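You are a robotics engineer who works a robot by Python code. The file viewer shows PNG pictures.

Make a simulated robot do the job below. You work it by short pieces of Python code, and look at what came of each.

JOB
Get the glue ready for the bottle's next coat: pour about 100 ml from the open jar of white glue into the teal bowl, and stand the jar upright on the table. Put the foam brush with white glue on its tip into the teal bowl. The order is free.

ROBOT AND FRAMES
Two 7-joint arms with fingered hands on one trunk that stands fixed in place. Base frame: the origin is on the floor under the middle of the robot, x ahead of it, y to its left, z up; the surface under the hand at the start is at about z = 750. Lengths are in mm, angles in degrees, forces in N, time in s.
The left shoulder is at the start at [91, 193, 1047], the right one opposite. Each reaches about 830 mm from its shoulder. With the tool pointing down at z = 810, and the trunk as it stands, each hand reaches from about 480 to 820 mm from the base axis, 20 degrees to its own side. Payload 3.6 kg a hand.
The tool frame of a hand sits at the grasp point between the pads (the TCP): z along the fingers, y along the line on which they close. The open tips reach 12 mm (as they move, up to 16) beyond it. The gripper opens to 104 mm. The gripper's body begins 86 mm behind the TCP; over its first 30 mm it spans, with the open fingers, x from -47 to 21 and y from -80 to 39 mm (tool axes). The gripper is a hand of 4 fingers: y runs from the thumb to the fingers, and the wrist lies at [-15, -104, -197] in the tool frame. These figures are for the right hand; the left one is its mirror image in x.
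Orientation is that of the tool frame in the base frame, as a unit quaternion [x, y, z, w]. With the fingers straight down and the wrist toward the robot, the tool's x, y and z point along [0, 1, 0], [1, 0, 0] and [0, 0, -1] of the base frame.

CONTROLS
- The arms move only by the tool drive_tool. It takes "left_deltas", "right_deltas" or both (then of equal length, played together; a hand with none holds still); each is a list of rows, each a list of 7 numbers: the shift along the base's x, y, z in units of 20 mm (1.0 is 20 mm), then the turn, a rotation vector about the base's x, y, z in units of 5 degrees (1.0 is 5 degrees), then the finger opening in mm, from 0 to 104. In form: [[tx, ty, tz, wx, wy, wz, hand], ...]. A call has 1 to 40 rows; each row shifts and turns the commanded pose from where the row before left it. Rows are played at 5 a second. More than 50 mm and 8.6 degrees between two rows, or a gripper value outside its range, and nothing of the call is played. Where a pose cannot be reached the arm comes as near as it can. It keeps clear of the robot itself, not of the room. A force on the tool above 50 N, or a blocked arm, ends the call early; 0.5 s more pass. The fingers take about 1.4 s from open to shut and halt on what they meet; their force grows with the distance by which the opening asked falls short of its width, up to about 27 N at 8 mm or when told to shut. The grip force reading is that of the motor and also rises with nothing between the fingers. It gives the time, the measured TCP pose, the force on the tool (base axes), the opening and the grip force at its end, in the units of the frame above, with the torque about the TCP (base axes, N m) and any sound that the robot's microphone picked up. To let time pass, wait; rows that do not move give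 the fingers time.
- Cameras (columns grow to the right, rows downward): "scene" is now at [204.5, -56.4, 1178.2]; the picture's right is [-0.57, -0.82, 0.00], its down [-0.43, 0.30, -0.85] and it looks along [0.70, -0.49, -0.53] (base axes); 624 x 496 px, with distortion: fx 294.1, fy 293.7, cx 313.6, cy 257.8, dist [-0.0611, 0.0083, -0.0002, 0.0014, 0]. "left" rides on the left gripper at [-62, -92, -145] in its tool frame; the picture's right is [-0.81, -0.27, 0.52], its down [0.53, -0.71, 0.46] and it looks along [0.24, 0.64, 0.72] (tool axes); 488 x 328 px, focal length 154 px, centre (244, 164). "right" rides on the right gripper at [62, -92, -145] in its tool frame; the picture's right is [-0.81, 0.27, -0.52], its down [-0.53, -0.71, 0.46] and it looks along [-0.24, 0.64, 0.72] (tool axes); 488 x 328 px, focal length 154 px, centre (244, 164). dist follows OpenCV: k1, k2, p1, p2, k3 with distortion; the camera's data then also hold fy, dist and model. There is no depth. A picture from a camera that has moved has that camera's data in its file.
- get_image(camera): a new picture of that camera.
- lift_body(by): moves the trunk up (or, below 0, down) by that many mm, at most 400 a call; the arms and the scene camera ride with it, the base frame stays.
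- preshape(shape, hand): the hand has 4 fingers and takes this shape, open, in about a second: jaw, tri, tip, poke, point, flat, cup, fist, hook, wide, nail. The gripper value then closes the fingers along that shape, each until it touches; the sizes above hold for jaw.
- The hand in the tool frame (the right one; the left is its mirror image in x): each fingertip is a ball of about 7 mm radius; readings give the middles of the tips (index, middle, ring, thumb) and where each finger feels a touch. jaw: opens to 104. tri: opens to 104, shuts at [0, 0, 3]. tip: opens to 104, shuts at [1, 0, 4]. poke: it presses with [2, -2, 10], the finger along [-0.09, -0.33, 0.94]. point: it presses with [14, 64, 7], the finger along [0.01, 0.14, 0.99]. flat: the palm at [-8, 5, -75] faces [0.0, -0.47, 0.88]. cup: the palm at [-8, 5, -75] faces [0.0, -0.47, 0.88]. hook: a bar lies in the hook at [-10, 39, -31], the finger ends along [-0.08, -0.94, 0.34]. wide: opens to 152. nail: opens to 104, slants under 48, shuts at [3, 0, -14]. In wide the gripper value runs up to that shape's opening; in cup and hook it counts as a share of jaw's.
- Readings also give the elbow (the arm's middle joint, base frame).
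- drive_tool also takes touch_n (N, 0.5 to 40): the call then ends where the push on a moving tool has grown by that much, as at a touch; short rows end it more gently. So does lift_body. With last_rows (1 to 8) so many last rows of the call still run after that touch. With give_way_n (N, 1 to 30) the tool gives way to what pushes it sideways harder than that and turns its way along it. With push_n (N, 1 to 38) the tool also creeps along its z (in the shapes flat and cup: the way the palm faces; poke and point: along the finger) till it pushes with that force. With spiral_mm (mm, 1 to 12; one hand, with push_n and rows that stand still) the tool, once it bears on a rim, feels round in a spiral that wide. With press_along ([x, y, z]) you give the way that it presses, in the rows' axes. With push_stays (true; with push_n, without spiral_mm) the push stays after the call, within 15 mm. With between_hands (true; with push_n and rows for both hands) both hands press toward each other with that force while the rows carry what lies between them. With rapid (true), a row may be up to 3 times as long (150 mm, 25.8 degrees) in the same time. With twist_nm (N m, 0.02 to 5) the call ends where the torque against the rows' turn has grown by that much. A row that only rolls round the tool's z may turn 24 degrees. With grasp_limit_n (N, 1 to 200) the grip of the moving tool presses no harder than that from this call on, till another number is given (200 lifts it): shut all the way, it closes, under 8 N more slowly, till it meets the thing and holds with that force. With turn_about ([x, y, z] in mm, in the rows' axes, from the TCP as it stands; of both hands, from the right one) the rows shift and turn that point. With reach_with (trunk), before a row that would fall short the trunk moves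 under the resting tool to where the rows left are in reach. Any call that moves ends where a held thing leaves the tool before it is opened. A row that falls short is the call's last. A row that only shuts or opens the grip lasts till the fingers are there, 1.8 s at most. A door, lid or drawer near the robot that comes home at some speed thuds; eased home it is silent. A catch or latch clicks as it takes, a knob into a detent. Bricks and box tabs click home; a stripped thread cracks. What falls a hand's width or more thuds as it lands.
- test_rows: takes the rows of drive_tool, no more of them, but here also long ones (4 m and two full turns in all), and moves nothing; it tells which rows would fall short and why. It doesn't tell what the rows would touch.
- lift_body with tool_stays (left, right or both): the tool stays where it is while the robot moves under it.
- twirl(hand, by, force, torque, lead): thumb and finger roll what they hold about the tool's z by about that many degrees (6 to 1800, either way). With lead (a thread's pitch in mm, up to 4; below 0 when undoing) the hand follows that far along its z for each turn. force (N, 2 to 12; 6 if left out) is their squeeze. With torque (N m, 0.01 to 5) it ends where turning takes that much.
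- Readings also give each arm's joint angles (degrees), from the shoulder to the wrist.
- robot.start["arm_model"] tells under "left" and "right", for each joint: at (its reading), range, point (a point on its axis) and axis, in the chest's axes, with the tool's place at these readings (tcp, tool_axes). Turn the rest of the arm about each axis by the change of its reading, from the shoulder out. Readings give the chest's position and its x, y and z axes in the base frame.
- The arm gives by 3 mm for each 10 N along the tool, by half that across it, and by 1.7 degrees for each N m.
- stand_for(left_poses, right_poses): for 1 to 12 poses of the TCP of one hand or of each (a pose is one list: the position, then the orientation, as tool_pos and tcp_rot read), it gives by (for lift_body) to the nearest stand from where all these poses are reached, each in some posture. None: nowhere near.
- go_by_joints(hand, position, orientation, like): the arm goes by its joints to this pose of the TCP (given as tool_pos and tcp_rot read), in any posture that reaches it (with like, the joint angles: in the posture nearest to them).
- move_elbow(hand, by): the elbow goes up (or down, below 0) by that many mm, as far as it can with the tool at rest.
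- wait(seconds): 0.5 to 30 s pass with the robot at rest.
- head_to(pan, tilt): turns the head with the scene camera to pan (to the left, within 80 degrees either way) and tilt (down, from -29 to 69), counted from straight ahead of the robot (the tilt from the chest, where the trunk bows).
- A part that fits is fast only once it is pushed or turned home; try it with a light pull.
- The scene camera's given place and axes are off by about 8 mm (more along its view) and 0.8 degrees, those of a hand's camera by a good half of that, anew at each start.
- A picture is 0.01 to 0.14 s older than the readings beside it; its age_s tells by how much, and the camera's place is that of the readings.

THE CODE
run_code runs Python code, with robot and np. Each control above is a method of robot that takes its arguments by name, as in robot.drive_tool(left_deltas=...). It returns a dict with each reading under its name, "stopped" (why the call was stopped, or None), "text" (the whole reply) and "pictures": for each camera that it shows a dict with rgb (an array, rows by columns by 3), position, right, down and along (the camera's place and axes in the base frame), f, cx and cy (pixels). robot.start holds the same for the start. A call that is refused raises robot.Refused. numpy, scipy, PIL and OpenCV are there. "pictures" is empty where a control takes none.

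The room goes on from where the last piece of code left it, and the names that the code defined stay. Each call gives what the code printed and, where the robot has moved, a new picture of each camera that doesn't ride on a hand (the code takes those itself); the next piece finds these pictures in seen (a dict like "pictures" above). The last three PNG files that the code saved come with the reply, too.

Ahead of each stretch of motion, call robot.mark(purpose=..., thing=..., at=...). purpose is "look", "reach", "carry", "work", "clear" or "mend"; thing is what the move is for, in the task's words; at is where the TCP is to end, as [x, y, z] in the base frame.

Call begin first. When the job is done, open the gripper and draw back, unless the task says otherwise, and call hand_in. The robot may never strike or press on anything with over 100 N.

Request:
begin()

```text
The code runs in /workdir/runs/start0.
time: 0.0
left_tool_pos: [496.8, -62.1, 1073.3]
left_tcp_rot: [0.707, 0.707, -0.001, 0.0]
left_wrist_force: [-0.1, 0.5, -0.3]
left_ft_torque: [-0.01, -0.02, 0.02]
left_grip_width: 103.6
left_finger_force: 0.1
left_shape: jaw
left_fingertips: [[-5.5, 58.4, 3.3], [11.4, 58.8, 3.8], [28.1, 60.1, -0.2], [0.3, -58.9, 1.3]]
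left_joint angles: [151.6, 11.9, -77.7, 95.8, -99.6, 100.9, -98.2]
left_elbow: [367.7, 229.1, 1189.4]
right_tool_pos: [374.0, -412.2, 1058.9]
right_tcp_rot: [0.707, 0.708, 0.0, -0.001]
right_wrist_force: [0.0, 0.2, -0.1]
right_ft_torque: [0.0, 0.01, 0.0]
right_grip_width: 103.8
right_finger_force: 0.0
right_shape: jaw
right_fingertips: [[5.2, 58.3, 3.1], [-10.7, 59.7, 4.4], [-27.8, 58.9, -0.5], [-0.1, -59.0, 1.7]]
right_joint angles: [77.9, 129.2, -24.1, 117.6, 121.4, -60.3, 8.6]
right_elbow: [-16.1, -442.7, 1202.6]
trunk travel left (down, up): [-275.0, 261.0]
chest position: [74.4, -0.9, 1058.3]
chest axes: [[0.8142, 0.0002, -0.5806], [-0.0002, 1.0, 0.0], [0.5806, 0.0001, 0.8142]]
head pan, tilt: [-35.0, 31.9]
at 0 s; pictures: scene
```

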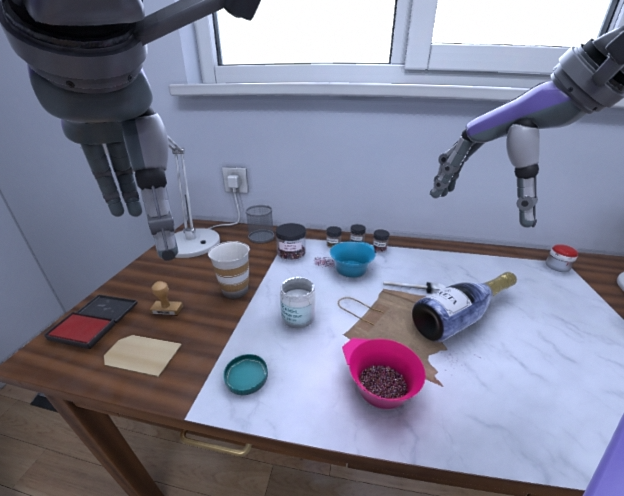

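```python
from PIL import Image
import cv2, os
print(os.getcwd())
print(robot.start.keys())
p=robot.start['pictures']['scene']
print({k:v for k,v in p.items() if k!='rgb'})
def save(pic,name,s=2,crop=None):
    im=Image.fromarray(np.asarray(pic['rgb']).astype(np.uint8))
    if crop: im=im.crop(crop)
    im=im.resize((int(im.width*s),int(im.height*s)),Image.BICUBIC); im.save(name)
S0=p
save(p,'s0.png',4,(200,200,540,430))
L=robot.get_image(camera='left'); R=robot.get_image(camera='right')
print(L.keys())
L0=L['pictures']['left'];R0=R['pictures']['right']
print({k:v for k,v in L0.items() if k!='rgb'});print({k:v for k,v in R0.items() if k!='rgb'})
save(L0,'l0.png',2.5);save(R0,'r0.png',2.5)
print(robot.start['arm_model'])
```

```text
/workdir/runs/start0
dict_keys(['stopped', 'text', 'time', 'left_tool_pos', 'left_tcp_rot', 'left_wrist_force', 'left_ft_torque', 'left_grip_width', 'left_finger_force', 'left_shape', 'left_fingertips', 'left_joint angles', 'left_elbow', 'right_tool_pos', 'right_tcp_rot', 'right_wrist_force', 'right_ft_torque', 'right_grip_width', 'right_finger_force', 'right_shape', 'right_fingertips', 'right_joint angles', 'right_elbow', 'trunk travel left (down, up)', 'chest position', 'chest axes', 'head pan, tilt', 'pictures', 'arm_model'])
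{'position': array([ 204.5,  -56.4, 1178.2]), 'right': array([-0.5727, -0.8197,  0.    ]), 'down': array([-0.4329,  0.3025, -0.8491]), 'along': array([ 0.6961, -0.4863, -0.5282]), 'f': 294.1, 'cx': 313.6, 'cy': 257.8, 'fy': 293.7, 'dist': array([-0.0611,  0.0083, -0.0002,  0.0014,  0.    ]), 'model': 'radial', 'age_s': 0.11}
dict_keys(['stopped', 'text', 'taken', 'pictures'])
{'position': array([ 404.7, -124.6, 1217.7]), 'right': array([-0.2752, -0.8106, -0.5169]), 'down': array([-0.7151,  0.532 , -0.4535]), 'along': array([ 0.6425,  0.2449, -0.7261]), 'f': 154.3, 'cx': 244.0, 'cy': 164.0, 'age_s': 0.087}
{'position': array([ 281.1, -350. , 1204.8]), 'right': array([ 0.2758, -0.8115,  0.5152]), 'down': array([-0.7138, -0.5319, -0.4557]), 'along': array([ 0.6439, -0.242 , -0.7259]), 'f': 154.3, 'cx': 244.0, 'cy': 164.0, 'age_s': 0.088}
{'left': {'at': [151.64, 11.91, -77.71, 95.81, -99.64, 100.88, -98.16], 'range': [[-66.0, 170.0], [-23.0, 147.0], [-147.0, 147.0], [2.0, 144.0], [-164.0, 164.0], [-115.0, 115.0], [-172.0, 172.0]], 'point': [[20.0, 124.6, 0.0], [20.0, 192.6, 0.0], [63.5, 211.9, 80.6], [162.3, 229.1, 276.8], [162.8, 142.7, 320.1], [135.8, -47.6, 357.3], [188.2, -47.7, 340.7]], 'axis': [[0.0, -1.0, 0.0], [-0.88, 0.0, 0.475], [-0.4648, -0.2064, -0.861], [0.8807, -0.2083, -0.4254], [0.1381, 0.972, -0.19], [0.2992, 0.1419, 0.9436], [-0.9532, 0.0002, 0.3022]], 'slides': [False, False, False, False, False, False, False], 'tcp': [335.2, -62.7, 257.0], 'tool_axes': [[0.0002, 1.0, 0.0], [0.815, -0.0002, 0.5794], [0.5794, -0.0002, -0.815]]}, 'right': {'at': [77.87, 129.17, -24.09, 117.62, 121.38, -60.32, 8.6], 'range': [[-66.0, 170.0], [-23.0, 147.0], [-147.0, 147.0], [2.0, 144.0], [-164.0, 164.0], [-115.0, 115.0], [-172.0, 172.0]], 'point': [[20.0, -124.6, 0.0], [20.0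, -192.6, 0.0], [-37.8, -265.2, 12.4], [-158.1, -442.0, 65.5], [-99.9, -453.4, 141.9], [43.1, -427.8, 273.2], [95.5, -427.7, 256.6]], 'axis': [[0.0, -1.0, 0.0], [-0.2101, 0.0, -0.9777], [-0.6176, -0.7752, 0.1327], [-0.6062, 0.5767, 0.5477], [0.7304, 0.131, 0.6704], [0.0468, -0.9887, 0.1422], [0.9537, 0.0019, -0.3008]], 'slides': [False, False, False, False, False, False, False], 'tcp': [242.6, -412.4, 173.2], 'tool_axes': [[-0.0019, 1.0, 0.0005], [0.8142, 0.0013, 0.5806], [0.5806, 0.0015, -0.8142]]}}
at 0 s; pictures: s0.png, l0.png, r0.png
```

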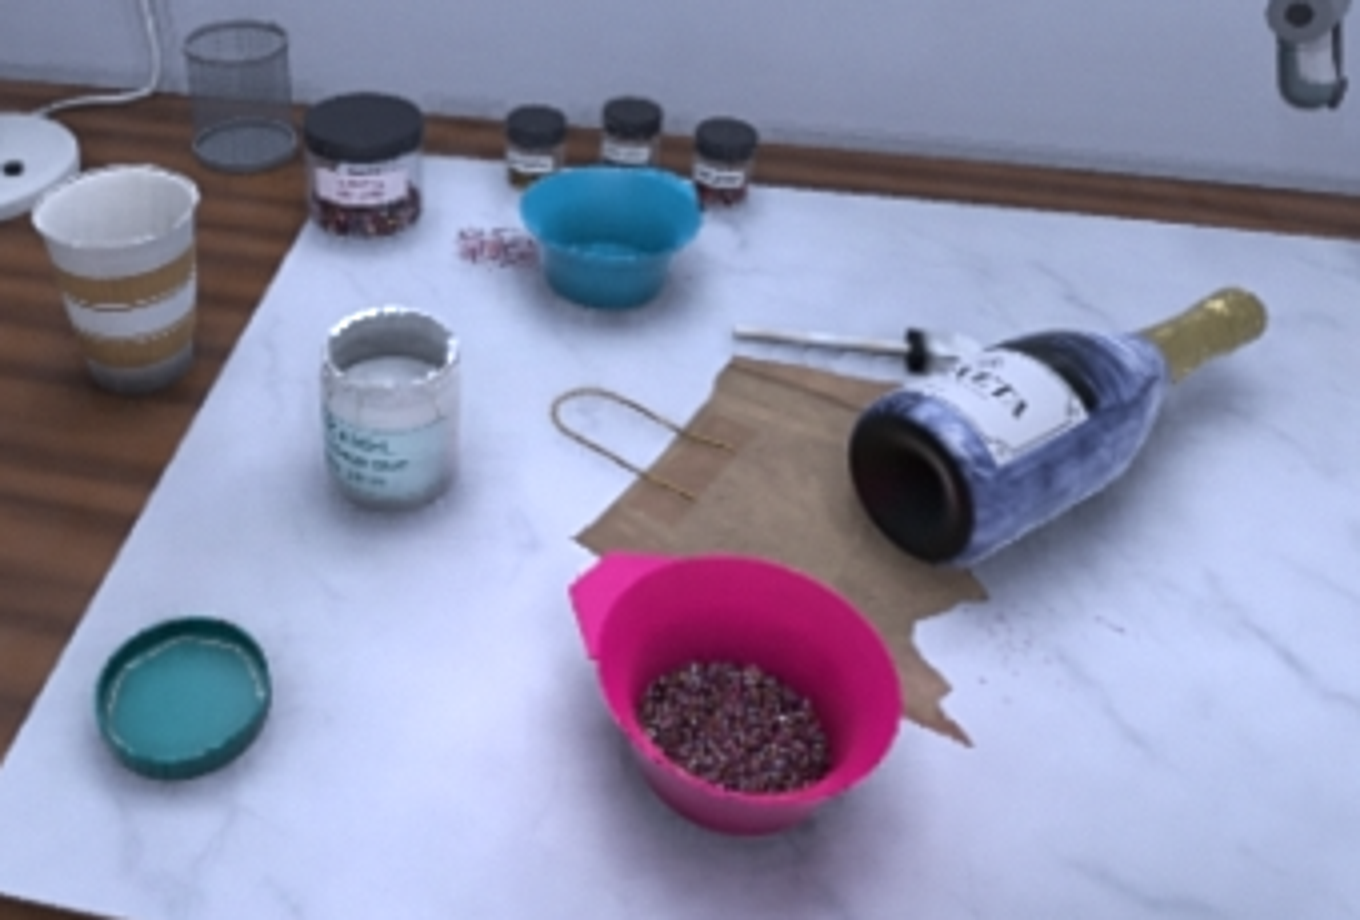

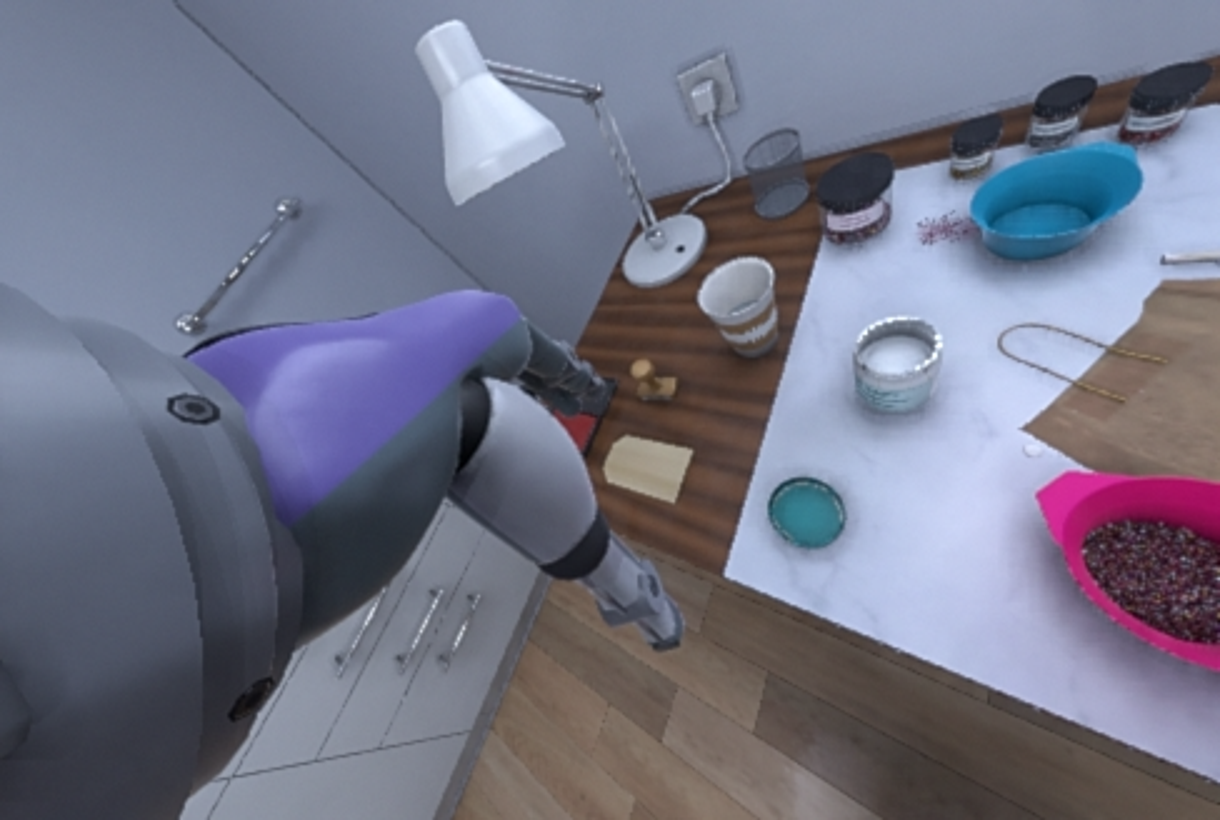

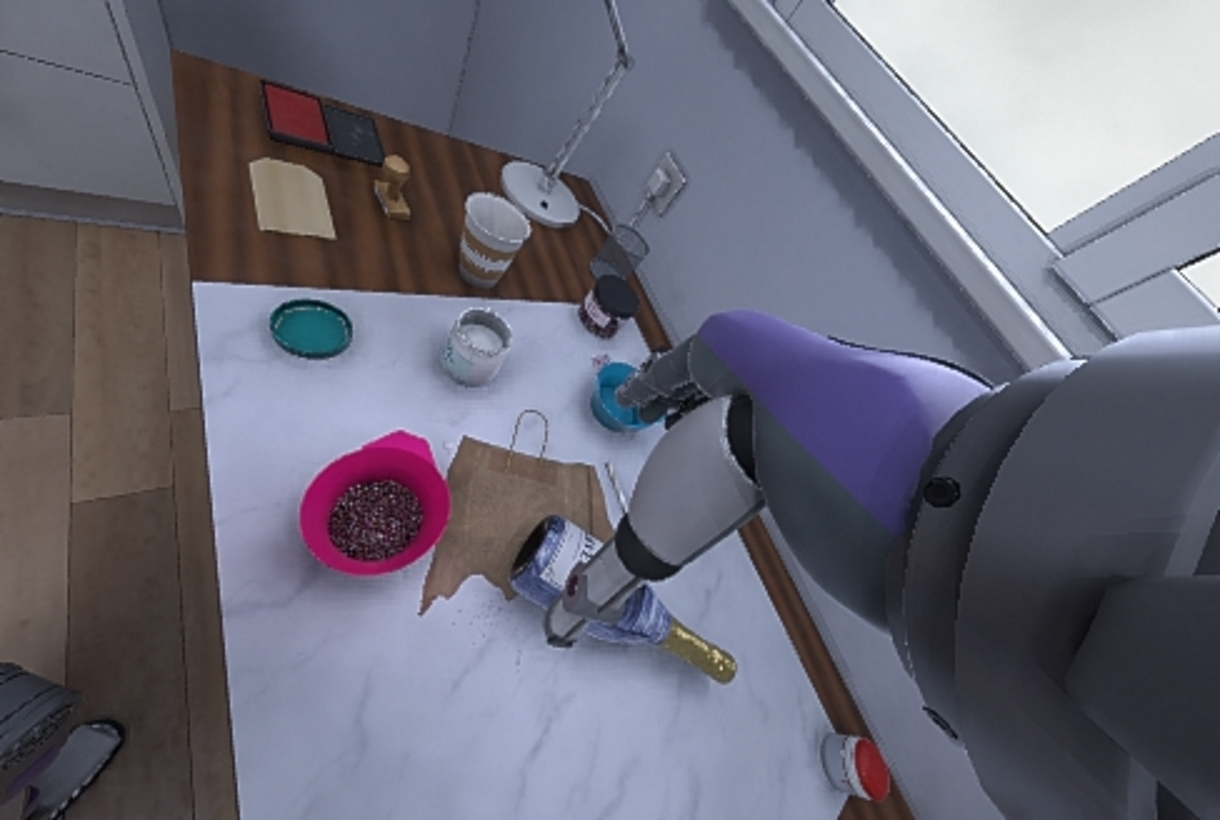

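```python
from scipy.spatial.transform import Rotation as Rot
def ray(p,u,v):
    if 'dist' in p and p.get('dist') is not None:
        K=np.array([[p['f'],0,p['cx']],[0,p.get('fy',p['f']),p['cy']],[0,0,1.]])
        xy=cv2.undistortPoints(np.array([[[u,v]]],float),K,np.array(p['dist'],float))[0,0]
    else: xy=[(u-p['cx'])/p['f'],(v-p['cy'])/p['f']]
    d=np.array(p['right'])*xy[0]+np.array(p['down'])*xy[1]+np.array(p['along'])
    return np.array(p['position'],float),d/np.linalg.norm(d)
def onz(p,u,v,z=750):
    o,d=ray(p,u,v); return o+d*(z-o[2])/d[2]
def proj(p,X):
    X=np.atleast_2d(np.array(X,float))-np.array(p['position'])
    c=np.stack([X@np.array(p['right']),X@np.array(p['down']),X@np.array(p['along'])],1)
    x=c[:,0]/c[:,2];y=c[:,1]/c[:,2]
    if 'dist' in p and p.get('dist') is not None:
        k1,k2,p1,p2,k3=p['dist'];r2=x*x+y*y;k=1+k1*r2+k2*r2*r2+k3*r2**3
        x,y=x*k+2*p1*x*y+p2*(r2+2*x*x),y*k+p1*(r2+2*y*y)+2*p2*x*y
    return np.stack([x*p['f']+p['cx'],y*p.get('fy',p['f'])+p['cy']],1)
def tri(obs):
    A=np.zeros((3,3));b=np.zeros(3)
    for p,u,v in obs:
        o,d=ray(p,u,v);M=np.eye(3)-np.outer(d,d);A+=M;b+=M@o
    X=np.linalg.solve(A,b)
    return X,[np.round(proj(p,X)[0]-[u,v],1) for p,u,v in obs]
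from PIL import ImageDraw
def zoom(pic,name,crop,s=8,grid=10,pts=None,curves=None,gain=1.0):
    im=Image.fromarray(np.clip(np.asarray(pic['rgb']).astype(float)*gain,0,255).astype(np.uint8)).crop(crop)
    im=im.resize((im.width*s,im.height*s),Image.BICUBIC);d=ImageDraw.Draw(im)
    x0,y0,x1,y1=crop
    f=lambda u,v:((u-x0+.5)*s,(v-y0+.5)*s)
    if grid:
        for u in range((x0//grid+1)*grid,x1,grid):
            a=f(u,0)[0];d.line([(a,0),(a,8)],fill='yellow');d.text((a+2,8),str(u),fill='yellow')
        for v in range((y0//grid+1)*grid,y1,grid):
            a=f(0,v)[1];d.line([(0,a),(8,a)],fill='yellow');d.text((10,a-5),str(v),fill='yellow')
        for u in range((x0//grid+1)*grid,x1,grid):
            for v in range((y0//grid+1)*grid,y1,grid):
                a,b=f(u,v);d.ellipse([a-1,b-1,a+1,b+1],fill='yellow')
    if pts is not None:
        for u,v in pts:
            a,b=f(u,v);d.ellipse([a-2,b-2,a+2,b+2],outline='red')
    if curves:
        for c in curves: d.line([f(u,v) for u,v in c],fill='red')
    im.save(name)
zoom(S0,'a.png',(265,225,395,335),9)
zoom(S0,'b.png',(370,255,530,350),8)
zoom(R0,'c.png',(160,100,300,260),7,gain=1.3)
```

```text
at 0 s; pictures: a.png, b.png, c.png
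```

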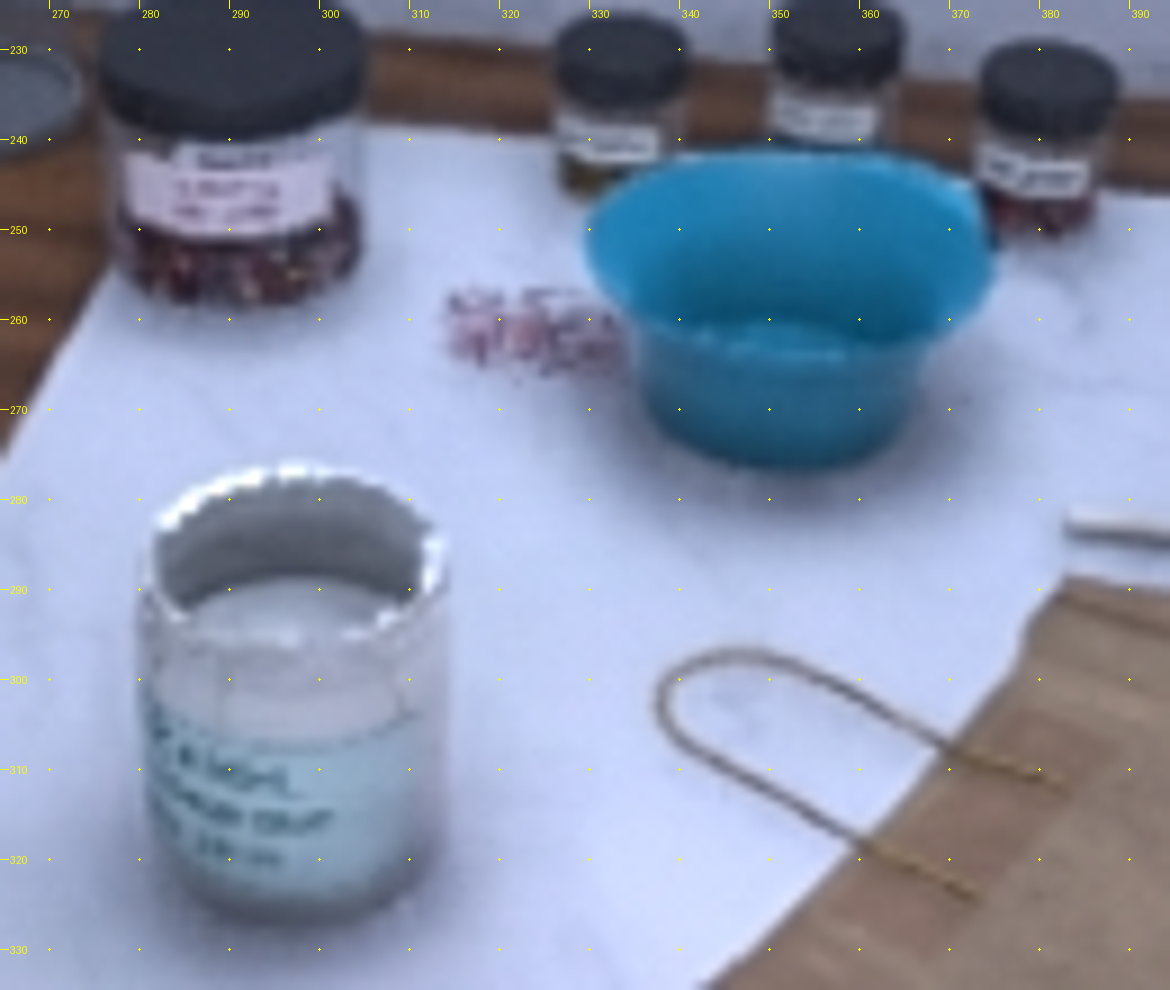

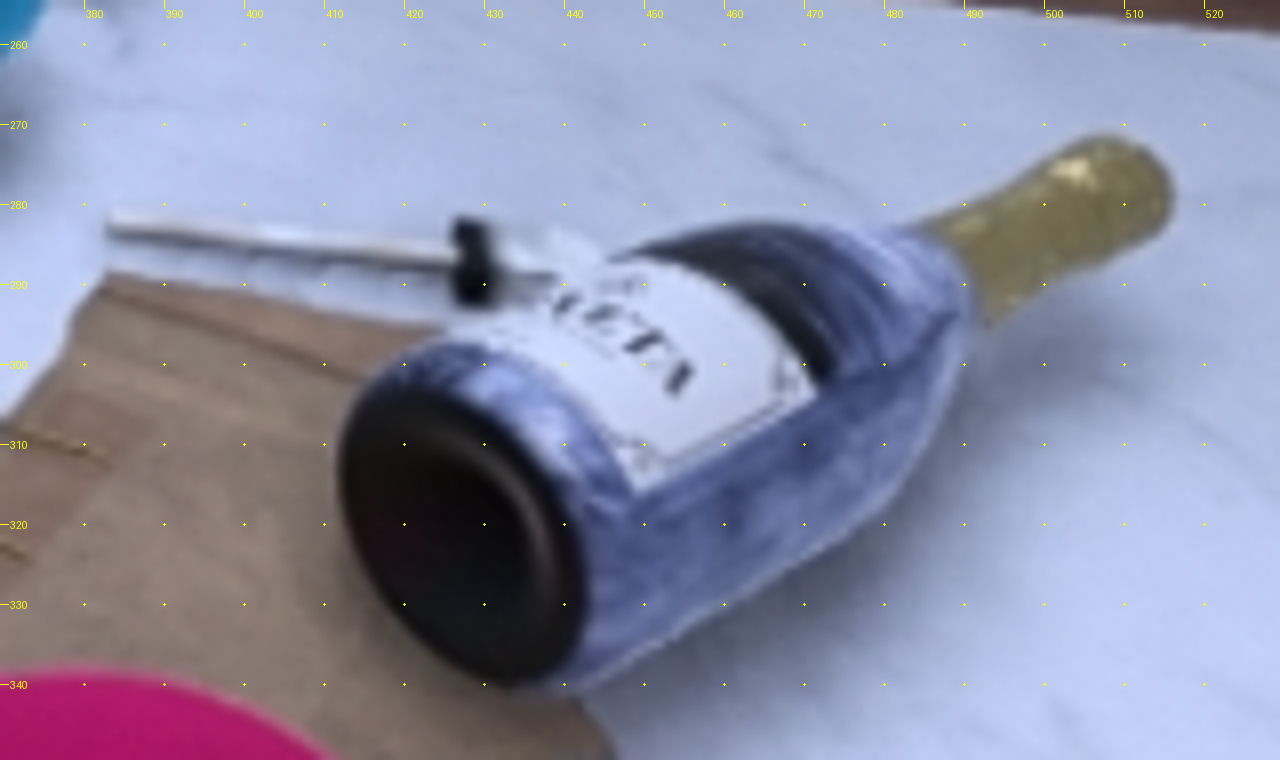

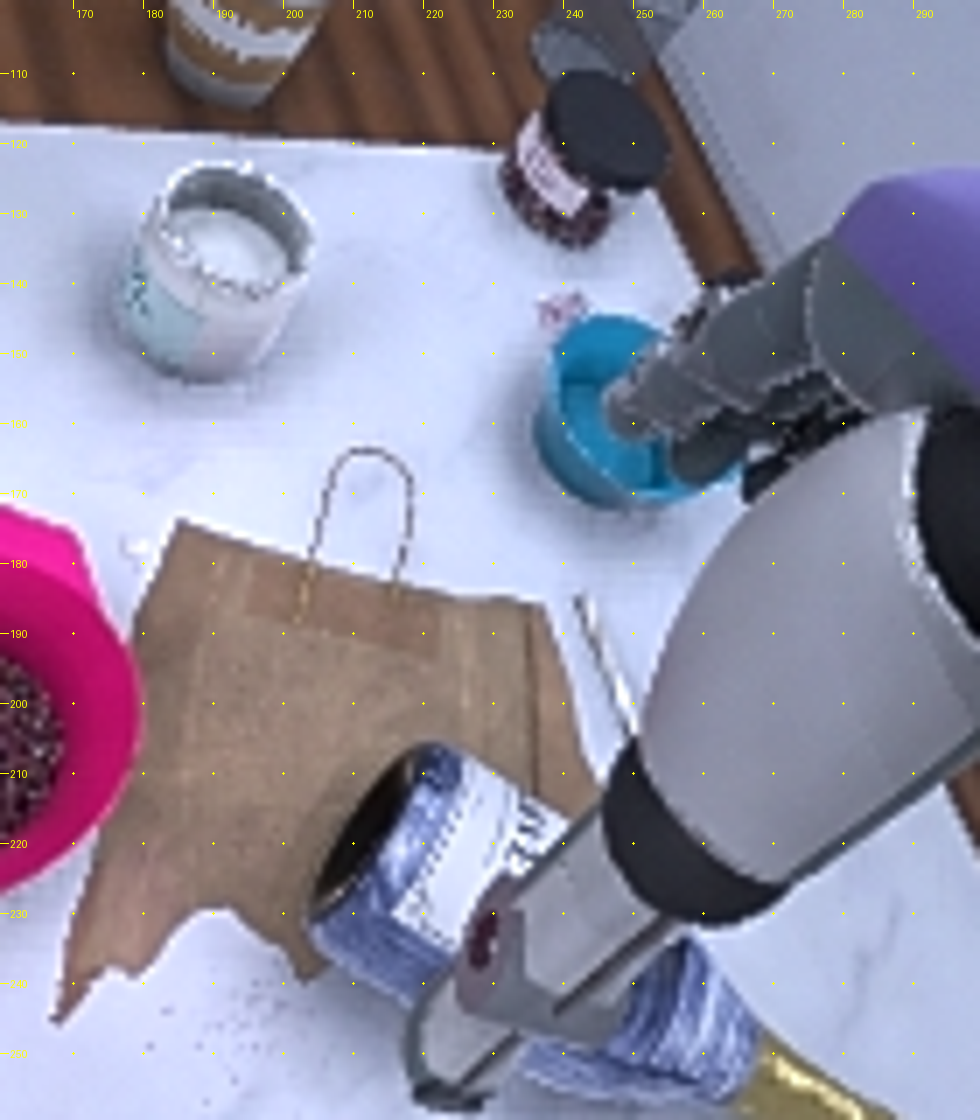

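```python
zoom(L0,'a.png',(325,40,488,180),7,gain=1.2)
zoom(L0,'b.png',(280,130,488,300),5,gain=1.2)
zoom(S0,'c.png',(170,290,460,460),4)
```

```text
at 0 s; pictures: a.png, b.png, c.png
```

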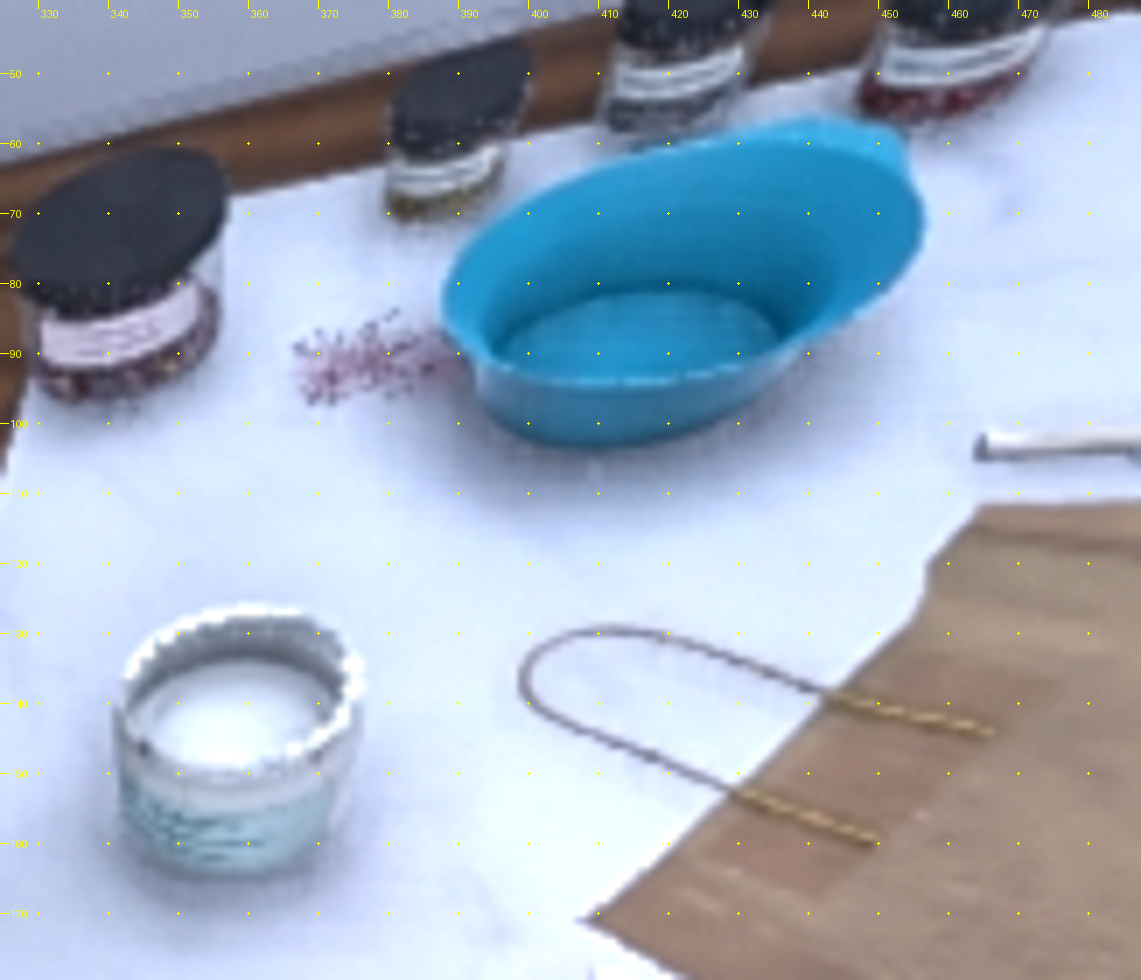

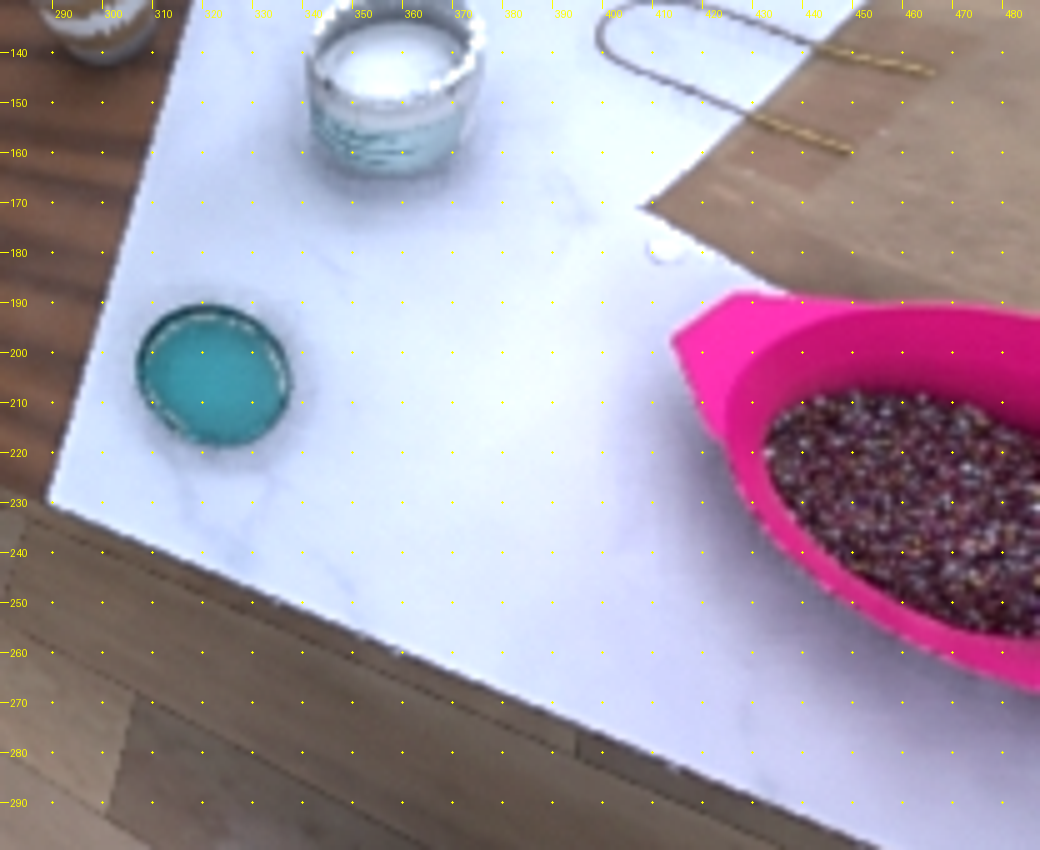

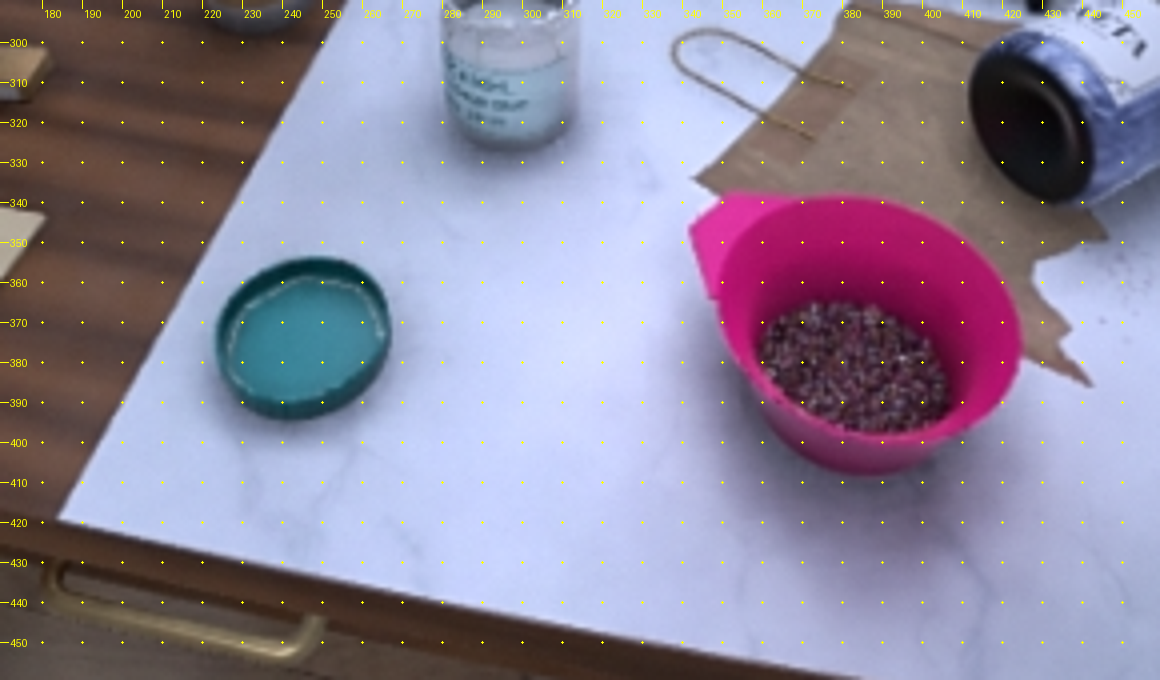

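```python
pts={'bagcorner':[(S0,343,334),(L0,407.5,171),(R0,185,173.6)],
'hend1':[(S0,383,312),(L0,466.5,144.3),(R0,215.5,190)],
'hend2':[(S0,373,324.3),(L0,449.7,160),(R0,202,188.5)],
'bagc2':[(S0,383,288.5),(L0,464.5,111.7),(R0,237,186)],
'brushend':[(S0,383,282.7),(L0,464.5,103.6),(R0,242,184.7)],
'matcorner':[(S0,184,419),(L0,289,230),(R0,77,112.5)],
'bagtip':[(S0,443,386),(R0,167.5,245.7)],
'jarrim':[(S0,296.8,286.2),(L0,359,139),(R0,193,132.3)],
'lid':[(S0,245.3,372),(L0,322.3,204.3),(R0,124.5,130.5)],
}
for k,o in pts.items():
    X,e=tri(o);print(k,X.round(1),e,[onz(*a).round(0)[:2] for a in o])
```

```text
bagcorner [ 515.5 -337.   747.5] [array([-3.2, -2.6]), array([1.1, 2. ]), array([0.6, 1.4])] [array([ 505., -336.]), array([ 520., -338.]), array([ 517., -333.])]
hend1 [ 511.5 -444.4  755.4] [array([-2.8, -3.4]), array([-0.6,  2.2]), array([0.2, 2.1])] [array([ 504., -446.]), array([ 516., -453.]), array([ 521., -442.])]
hend2 [ 499.1 -404.8  749. ] [array([-2.5, -2.5]), array([0.2, 2.1]), array([0.5, 1.4])] [array([ 490., -403.]), array([ 503., -408.]), array([ 502., -401.])]
bagc2 [ 575.7 -512.4  746.5] [array([-2.7, -2.6]), array([0.2, 2.7]), array([0.7, 1.3])] [array([ 562., -506.]), array([ 580., -515.]), array([ 577., -507.])]
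brushend [ 592.  -529.1  746.9] [array([-2.7, -2.6]), array([0.3, 2.8]), array([0.7, 1.3])] [array([ 578., -523.]), array([ 597., -532.]), array([ 593., -524.])]
matcorner [513.3 -25.8 750. ] [array([-5. , -1.7]), array([1.9, 0.6]), array([0.3, 1.1])] [array([506., -31.]), array([517., -22.]), array([516., -23.])]
bagtip [ 325.  -396.2  748.8] [array([-2.5, -1.6]), array([-0.7,  2. ])] [array([ 320., -396.]), array([ 329., -395.])]
jarrim [ 606.3 -290.1  829.4] [array([-2.8, -2.2]), array([1.2, 1.7]), array([0.7, 1. ])] [array([ 686., -344.]), array([ 654., -325.]), array([ 677., -273.])]
lid [ 530.9 -137.1  761.9] [array([-3.7, -2.3]), array([1.3, 1.1]), array([0.6, 1.4])] [array([ 532., -143.]), array([ 538., -136.]), array([ 541., -127.])]
at 0 s; pictures: none, as the robot has not moved
```

```python
st=robot.start
def tipsW(r,h):
    Rm=Rot.from_quat(r[h+'_tcp_rot']).as_matrix()
    return np.array(r[h+'_fingertips'])@Rm.T+np.array(r[h+'_tool_pos'])
tl=tipsW(st,'left');tr=tipsW(st,'right')
print(proj(S0,tl),proj(S0,tr))
zoom(S0,'a.png',(90,170,200,270),8,pts=proj(S0,tl),gain=1.4)
zoom(S0,'b.png',(420,150,550,240),8,pts=proj(S0,tr),gain=1.4)
zoom(R0,'c.png',(200,130,300,270),6,pts=proj(R0,tr),gain=1.4)
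```

```text
[[134.90916272 198.80764211]
 [117.75466363 202.6848873 ]
 [ 98.55218302 202.32622652]
 [145.59640447 241.45040104]] [[429.45461134 183.6118133 ]
 [435.43221197 182.33051127]
 [443.91565954 177.07510287]
 [521.63277948 209.77440978]]
at 0 s; pictures: a.png, b.png, c.png
```

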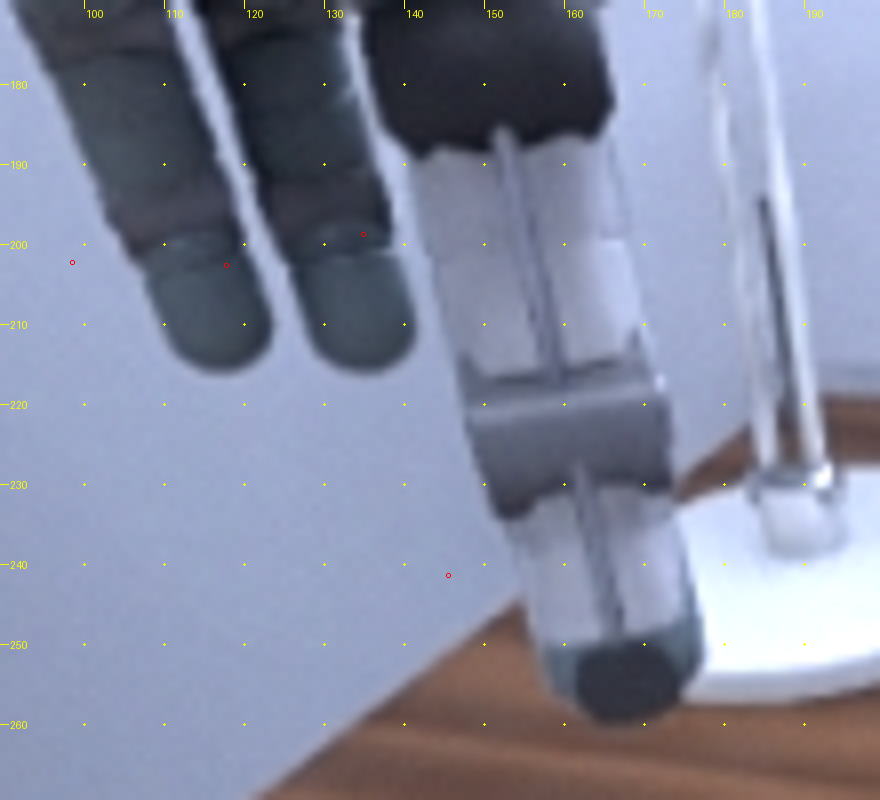

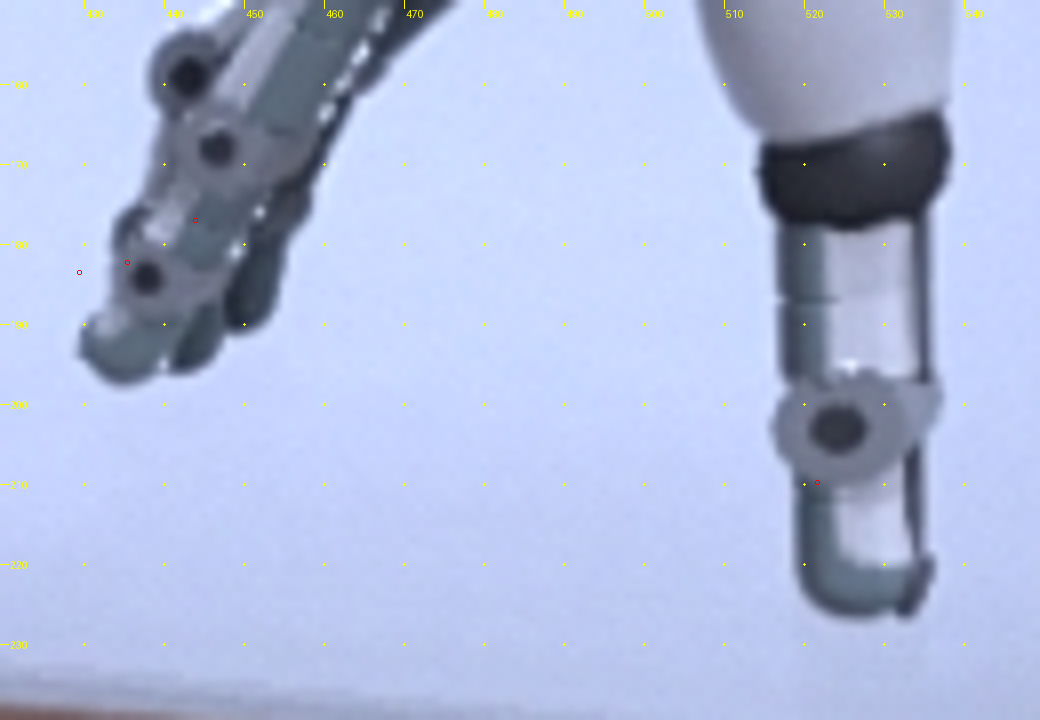

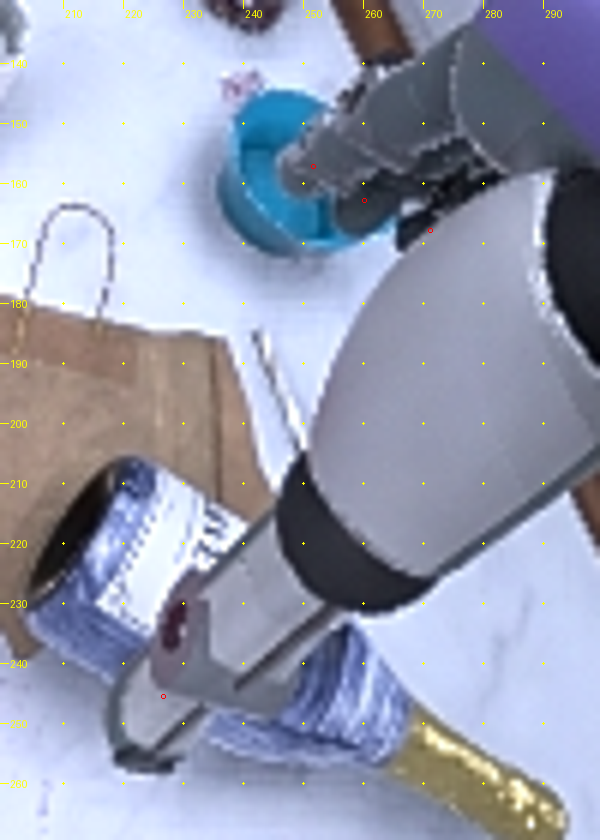

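```python
from scipy.optimize import least_squares
def corr(p,c):
    q=dict(p);B=np.stack([p['right'],p['down'],p['along']],1).astype(float)
    U,_,Vt=np.linalg.svd(B);B=U@Vt
    q['position']=np.array(p['position'])+B@c[:3]
    B2=B@Rot.from_rotvec(np.radians(c[3:])).as_matrix()
    q['right'],q['down'],q['along']=B2.T;return q
raw={'S0':('scene',S0),'L0':('left',L0),'R0':('right',R0)}
nm={id(S0):'S0',id(L0):'L0',id(R0):'R0'}
OBS={k:[(nm[id(p)],u,v) for p,u,v in o] for k,o in pts.items()}
FLAT={'bagcorner':0.5,'hend1':2,'hend2':2,'bagc2':0.5,'matcorner':0,'bagtip':0.5}
KNOWN=[('S0',tl[1],135,209,1.5),('S0',tl[2],117,209,1.5),('S0',tl[3],167,251,2.5),('S0',tr[0],435,193,1.2),('S0',tr[1],442,191.5,1.2),('S0',tr[2],450.5,186.5,1.2),('S0',tr[3],526,220,2),
 ('R0',tr[0],250,157.5,2),('R0',tr[1],259,164,2),('R0',tr[2],269,168,2)]
CAL={'scene':np.zeros(6),'left':np.zeros(6),'right':np.zeros(6)}
def BA(verbose=True):
    keys=list(OBS);X0=[tri([(corr(raw[n][1],CAL[raw[n][0]]),u,v) for n,u,v in OBS[k]])[0] for k in keys]
    def un(x): return {'scene':x[:6],'left':x[6:12],'right':x[12:18]},x[18],x[19:].reshape(-1,3)
    def res(x):
        c,zt,X=un(x);P={n:corr(p,c[cam]) for n,(cam,p) in raw.items()}
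        r=[c['scene']/[6,6,10,.6,.6,.6],c['left']/[3,3,5,.35,.35,.35],c['right']/[3,3,5,.35,.35,.35],[(zt-ZT0[0])/ZT0[1]]]
        for k,Xk in zip(keys,X):
            for n,u,v in OBS[k]: r.append((proj(P[n],Xk)[0]-[u,v])/0.5)
            if k in FLAT: r.append([(Xk[2]-zt-FLAT[k])/1.0])
        for n,Xk,u,v,s in KNOWN: r.append((proj(P[n],Xk)[0]-[u,v])/s)
        return np.concatenate(r)
    s=least_squares(res,np.concatenate([CAL['scene'],CAL['left'],CAL['right'],[750],np.ravel(X0)]),loss='soft_l1')
    c,zt,X=un(s.x);CAL.update({k:v.copy() for k,v in c.items()})
    P={n:corr(p,c[cam]) for n,(cam,p) in raw.items()}
    if verbose:
        print({k:v.round(2) for k,v in c.items()},zt,s.cost)
        for k,Xk in zip(keys,X): print(k,Xk.round(1),[list((proj(P[n],Xk)[0]-[u,v]).round(1)) for n,u,v in OBS[k]])
        print([list((proj(P[n],Xk)[0]-[u,v]).round(1)) for n,Xk,u,v,s in KNOWN])
    return P,dict(zip(keys,X)),zt
np.set_printoptions(suppress=True,legacy='1.25') if np.__version__[0]=='2' else np.set_printoptions(suppress=True)
ZT0=(750,4)
P,XX,zt=BA()
```

```text
{'scene': array([-10.7 ,  -6.66, -10.03,   0.22,  -0.19,  -0.53]), 'left': array([-1.15,  1.69,  2.5 , -0.11, -0.05,  0.02]), 'right': array([ 1.74, -0.29, -5.15,  0.14,  0.1 , -0.1 ])} 750.2118908090032 11.153815223190474
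bagcorner [ 518.7 -333.3  750.4] [[-0.4, -0.2], [0.3, 0.2], [0.0, -0.1]]
hend1 [ 516.1 -445.6  752.8] [[0.3, 0.2], [-0.5, -0.1], [0.1, 1.5]]
hend2 [ 502.3 -401.6  752.1] [[0.2, -0.0], [-0.1, 0.0], [-0.1, -0.1]]
bagc2 [ 579.2 -508.9  750.6] [[-0.3, -0.0], [0.2, 0.0], [-0.0, -0.1]]
brushend [ 596.3 -526.5  750. ] [[-0.3, 0.1], [0.1, 0.0], [0.1, -0.0]]
matcorner [515.9 -19.8 750.1] [[-0.2, -0.1], [0.4, -0.0], [-0.1, 0.0]]
bagtip [ 328.3 -396.5  750.8] [[-0.0, 0.1], [0.1, -0.0]]
jarrim [ 609.7 -285.5  832.8] [[0.7, 0.3], [-0.2, -0.2], [-0.0, -0.5]]
lid [ 534.3 -131.7  762.3] [[0.1, -0.1], [-0.3, 0.2], [0.0, 0.1]]
[[-0.1, 0.9], [-0.4, 0.6], [-0.3, -0.8], [0.9, -0.5], [-0.3, -0.4], [-0.6, -0.6], [0.2, 0.1], [0.2, 0.4], [-0.6, -0.5], [0.3, 0.5]]
at 0 s; pictures: none, as the robot has not moved
```

```python
def circ(c,r,n=90):
    a=np.linspace(0,2*np.pi,n);return np.array(c)+r*np.stack([np.cos(a),np.sin(a),0*a],1)
def fitc(obs,x0,fix={}):
    names=['x','y','z','r'];free=[i for i in range(4) if names[i] not in fix]
    def full(y):
        x=np.array(x0,float);x[free]=y
        for k,v in fix.items(): x[names.index(k)]=v
        return x
    def res(y):
        x=full(y);r=[]
        for p,uv in obs:
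            for u,v in uv:
                X=onz(p,u,v,x[2]);d=X[:2]-x[:2];Y=np.r_[x[:2]+d/np.linalg.norm(d)*x[3],x[2]]
                C=proj(p,circ(x[:3],x[3],720));r.append(np.min(np.linalg.norm(C-[u,v],axis=1))*np.sign(np.linalg.norm(d)-x[3]))
        return r
    s=least_squares(res,np.array(x0,float)[free],diff_step=1e-3,x_scale=1);return full(s.x).round(1),np.round(np.sqrt(np.mean(np.square(s.fun))),2)
bowlrim=[(P['S0'],[(329.3,250.5),(335,244.5),(345,241.3),(355,241),(375.5,254),(371,260),(360,263.7),(350,263.7),(340,261.5),(332,256.5)]),
 (P['L0'],[(387.5,82),(391,74),(400,67.5),(415,61.5),(456.7,71),(452,80),(440,88),(425,93),(410,94.3),(395,92)]),
 (P['R0'],[(238.7,150),(242,145.7),(248,144.5),(238.7,157),(242,164),(249,170),(256,171.5)])]
print(fitc(bowlrim,[700,-490,800,58]))
bowlbot=[(P['S0'],[(338,271),(344,275),(352,276.5),(360,275.3),(365,272)]),(P['L0'],[(395,99.5),(401,102.7),(410,103.7),(420,102),(430,98)]),(P['R0'],[(236,161),(238,167),(243,171)])]
print(fitc(bowlbot,[700,-490,750,40],{'z':750}))
jrim=[(P['S0'],[(281,286),(284,280.7),(290,277.7),(297,276.7),(305,278),(312.5,285.5),(309,292),(303,294.8),(295,295.5),(285,293)]),
(P['L0'],[(342.5,138),(346,132),(353,128),(361,126.7),(369,128.5),(375,135),(373.5,143),(367,148.5),(357,151),(347,148.5)]),
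(P['R0'],[(182,131),(184.5,125.5),(190,123),(196,123.7),(202,128.5),(204,134),(202,139),(196,141.7),(188,139)])]
print(fitc(jrim,[609,-285,832,32]))
jbot=[(P['S0'],[(284,322),(289,325.7),(297,327.2),(305,325.5),(311,321)]),(P['L0'],[(343,158),(348,163),(356,164.7),(364,163),(370,158.5)]),(P['R0'],[(176.5,146),(180,151),(187,153.8),(194,152.5)])]
print(fitc(jbot,[609,-285,750,34],{'z':750}))
gl=[(P['S0'],[(286,292),(291,289.3),(298,288.3),(305,289.5),(309,291.5)]),(P['L0'],[(345,140),(351,135.5),(359,133.7),(367,135),(372,140)]),(P['R0'],[(185,130.5),(190,129.3),(196,131.5),(200,136)])]
print(fitc(gl,[609,-285,800,31],{'x':609.7,'y':-285.5}))
```

```text
(array([ 696.5, -507. ,  797.9,   59.8]), 0.24)
(array([ 694.2, -505. ,  750. ,   41. ]), 0.19)
(array([ 612.5, -285.8,  832. ,   32.7]), 0.56)
(array([ 615.1, -285.3,  750. ,   33.2]), 0.4)
(array([ 609.7, -285.5,  802.6,   33.4]), 0.72)
at 0 s; pictures: none, as the robot has not moved
```

```python
J=np.array([611.5,-285.5]);Bw=np.array([695.5,-506.])
def ov(n,name,crop,s,cs,gain=1.2): zoom(P[n],name,crop,s,curves=[proj(P[n],c) for c in cs],gain=gain,grid=0)
cs=[circ([*J,832],32.5),circ([*J,752],35),circ([*J,820],35),circ([*J,805],31.5),circ([*Bw,798],60),circ([*Bw,750],41)]
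ov('S0','a.png',(265,225,395,335),9,cs);ov('L0','b.png',(325,40,488,180),7,cs);ov('R0','c.png',(160,100,280,190),8,cs)
s=P['S0']
print('brush', [onz(s,383,282.7,754).round(),onz(s,426,287,757).round(),onz(s,429,282,762).round(),onz(s,429,292,752).round(),onz(s,444,286,755).round()])
print('bottle base',tri([(s,427,321.5),(P['R0'],211,217)]),'tip',tri([(s,510,277),(P['R0'],290,268)]))
print('cup',tri([(s,229.5,252),(P['L0'],294.5,115),(P['R0'],198.5,86.5)]))
print('glitter jar lid',tri([(s,290.5,230),(P['L0'],342,70.5),(P['R0'],246.5,117)]))
print('small',tri([(s,333.5,229.5),(P['L0'],391,52)]),tri([(s,357.5,227.5),(P['L0'],426,37)]),tri([(s,381,233),(P['L0'],468,32)]))
print('pink',fitc([(s,[(349,365),(360,346),(380,338.5),(405,345),(424.5,373),(415,394),(392,398.5),(365,390)]),(P['L0'],[(424.5,212),(435,196),(460,191),(485,192),(435,240),(460,258),(485,267)]),(P['R0'],[(120,206),(130,186),(155,178),(179.5,199),(172,220),(148,230),(128,224)])],[400,-290,820,65]))
print('back edge',onz(s,305,228).round(),onz(s,540,249).round(),'front',onz(s,184,419).round(),onz(s,560,488).round())
print('red',onz(s,562,265).round())
```

```text
brush [array([ 593., -523.,  754.]), array([ 518., -594.,  757.]), array([ 523., -611.,  762.]), array([ 505., -590.,  752.]), array([ 496., -637.,  755.])]
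bottle base (array([ 420.10337276, -455.34619335,  796.48227555]), [array([-0.5, -0.4]), array([-0.1,  0.4])]) tip (array([ 398.32824672, -749.80010945,  793.36978787]), [array([0.9, 0.3]), array([-0. , -0.8])])
cup (array([ 771.10483988, -209.02838449,  861.67408867]), [array([-0.1, -1.1]), array([-0.3,  0.4]), array([-0.1,  0.6])])
glitter jar lid (array([ 850.61644547, -412.15194511,  827.73955058]), [array([ 0.1, -1.1]), array([-0.5,  0.8]), array([-0. ,  0.4])])
small (array([ 823.02155819, -544.23518018,  801.58757971]), [array([ 0.3, -0.1]), array([-0.4,  0.3])]) (array([ 795.66687896, -615.01267868,  800.15568816]), [array([ 0.2, -0.1]), array([-0.3,  0.2])]) (array([ 733.05764121, -652.06971652,  797.3888551 ]), [array([ 0.1, -0.1]), array([-0.3,  0.2])])
pink (array([ 388.4, -311.9,  802.4,   59.1]), 0.86)
back edge [ 968. -536.  750.] [  440. -1067.   750.] front [516. -20. 750.] [ 143. -392.  750.]
red [  361. -1019.   750.]
at 0 s; pictures: a.png, b.png, c.png
```

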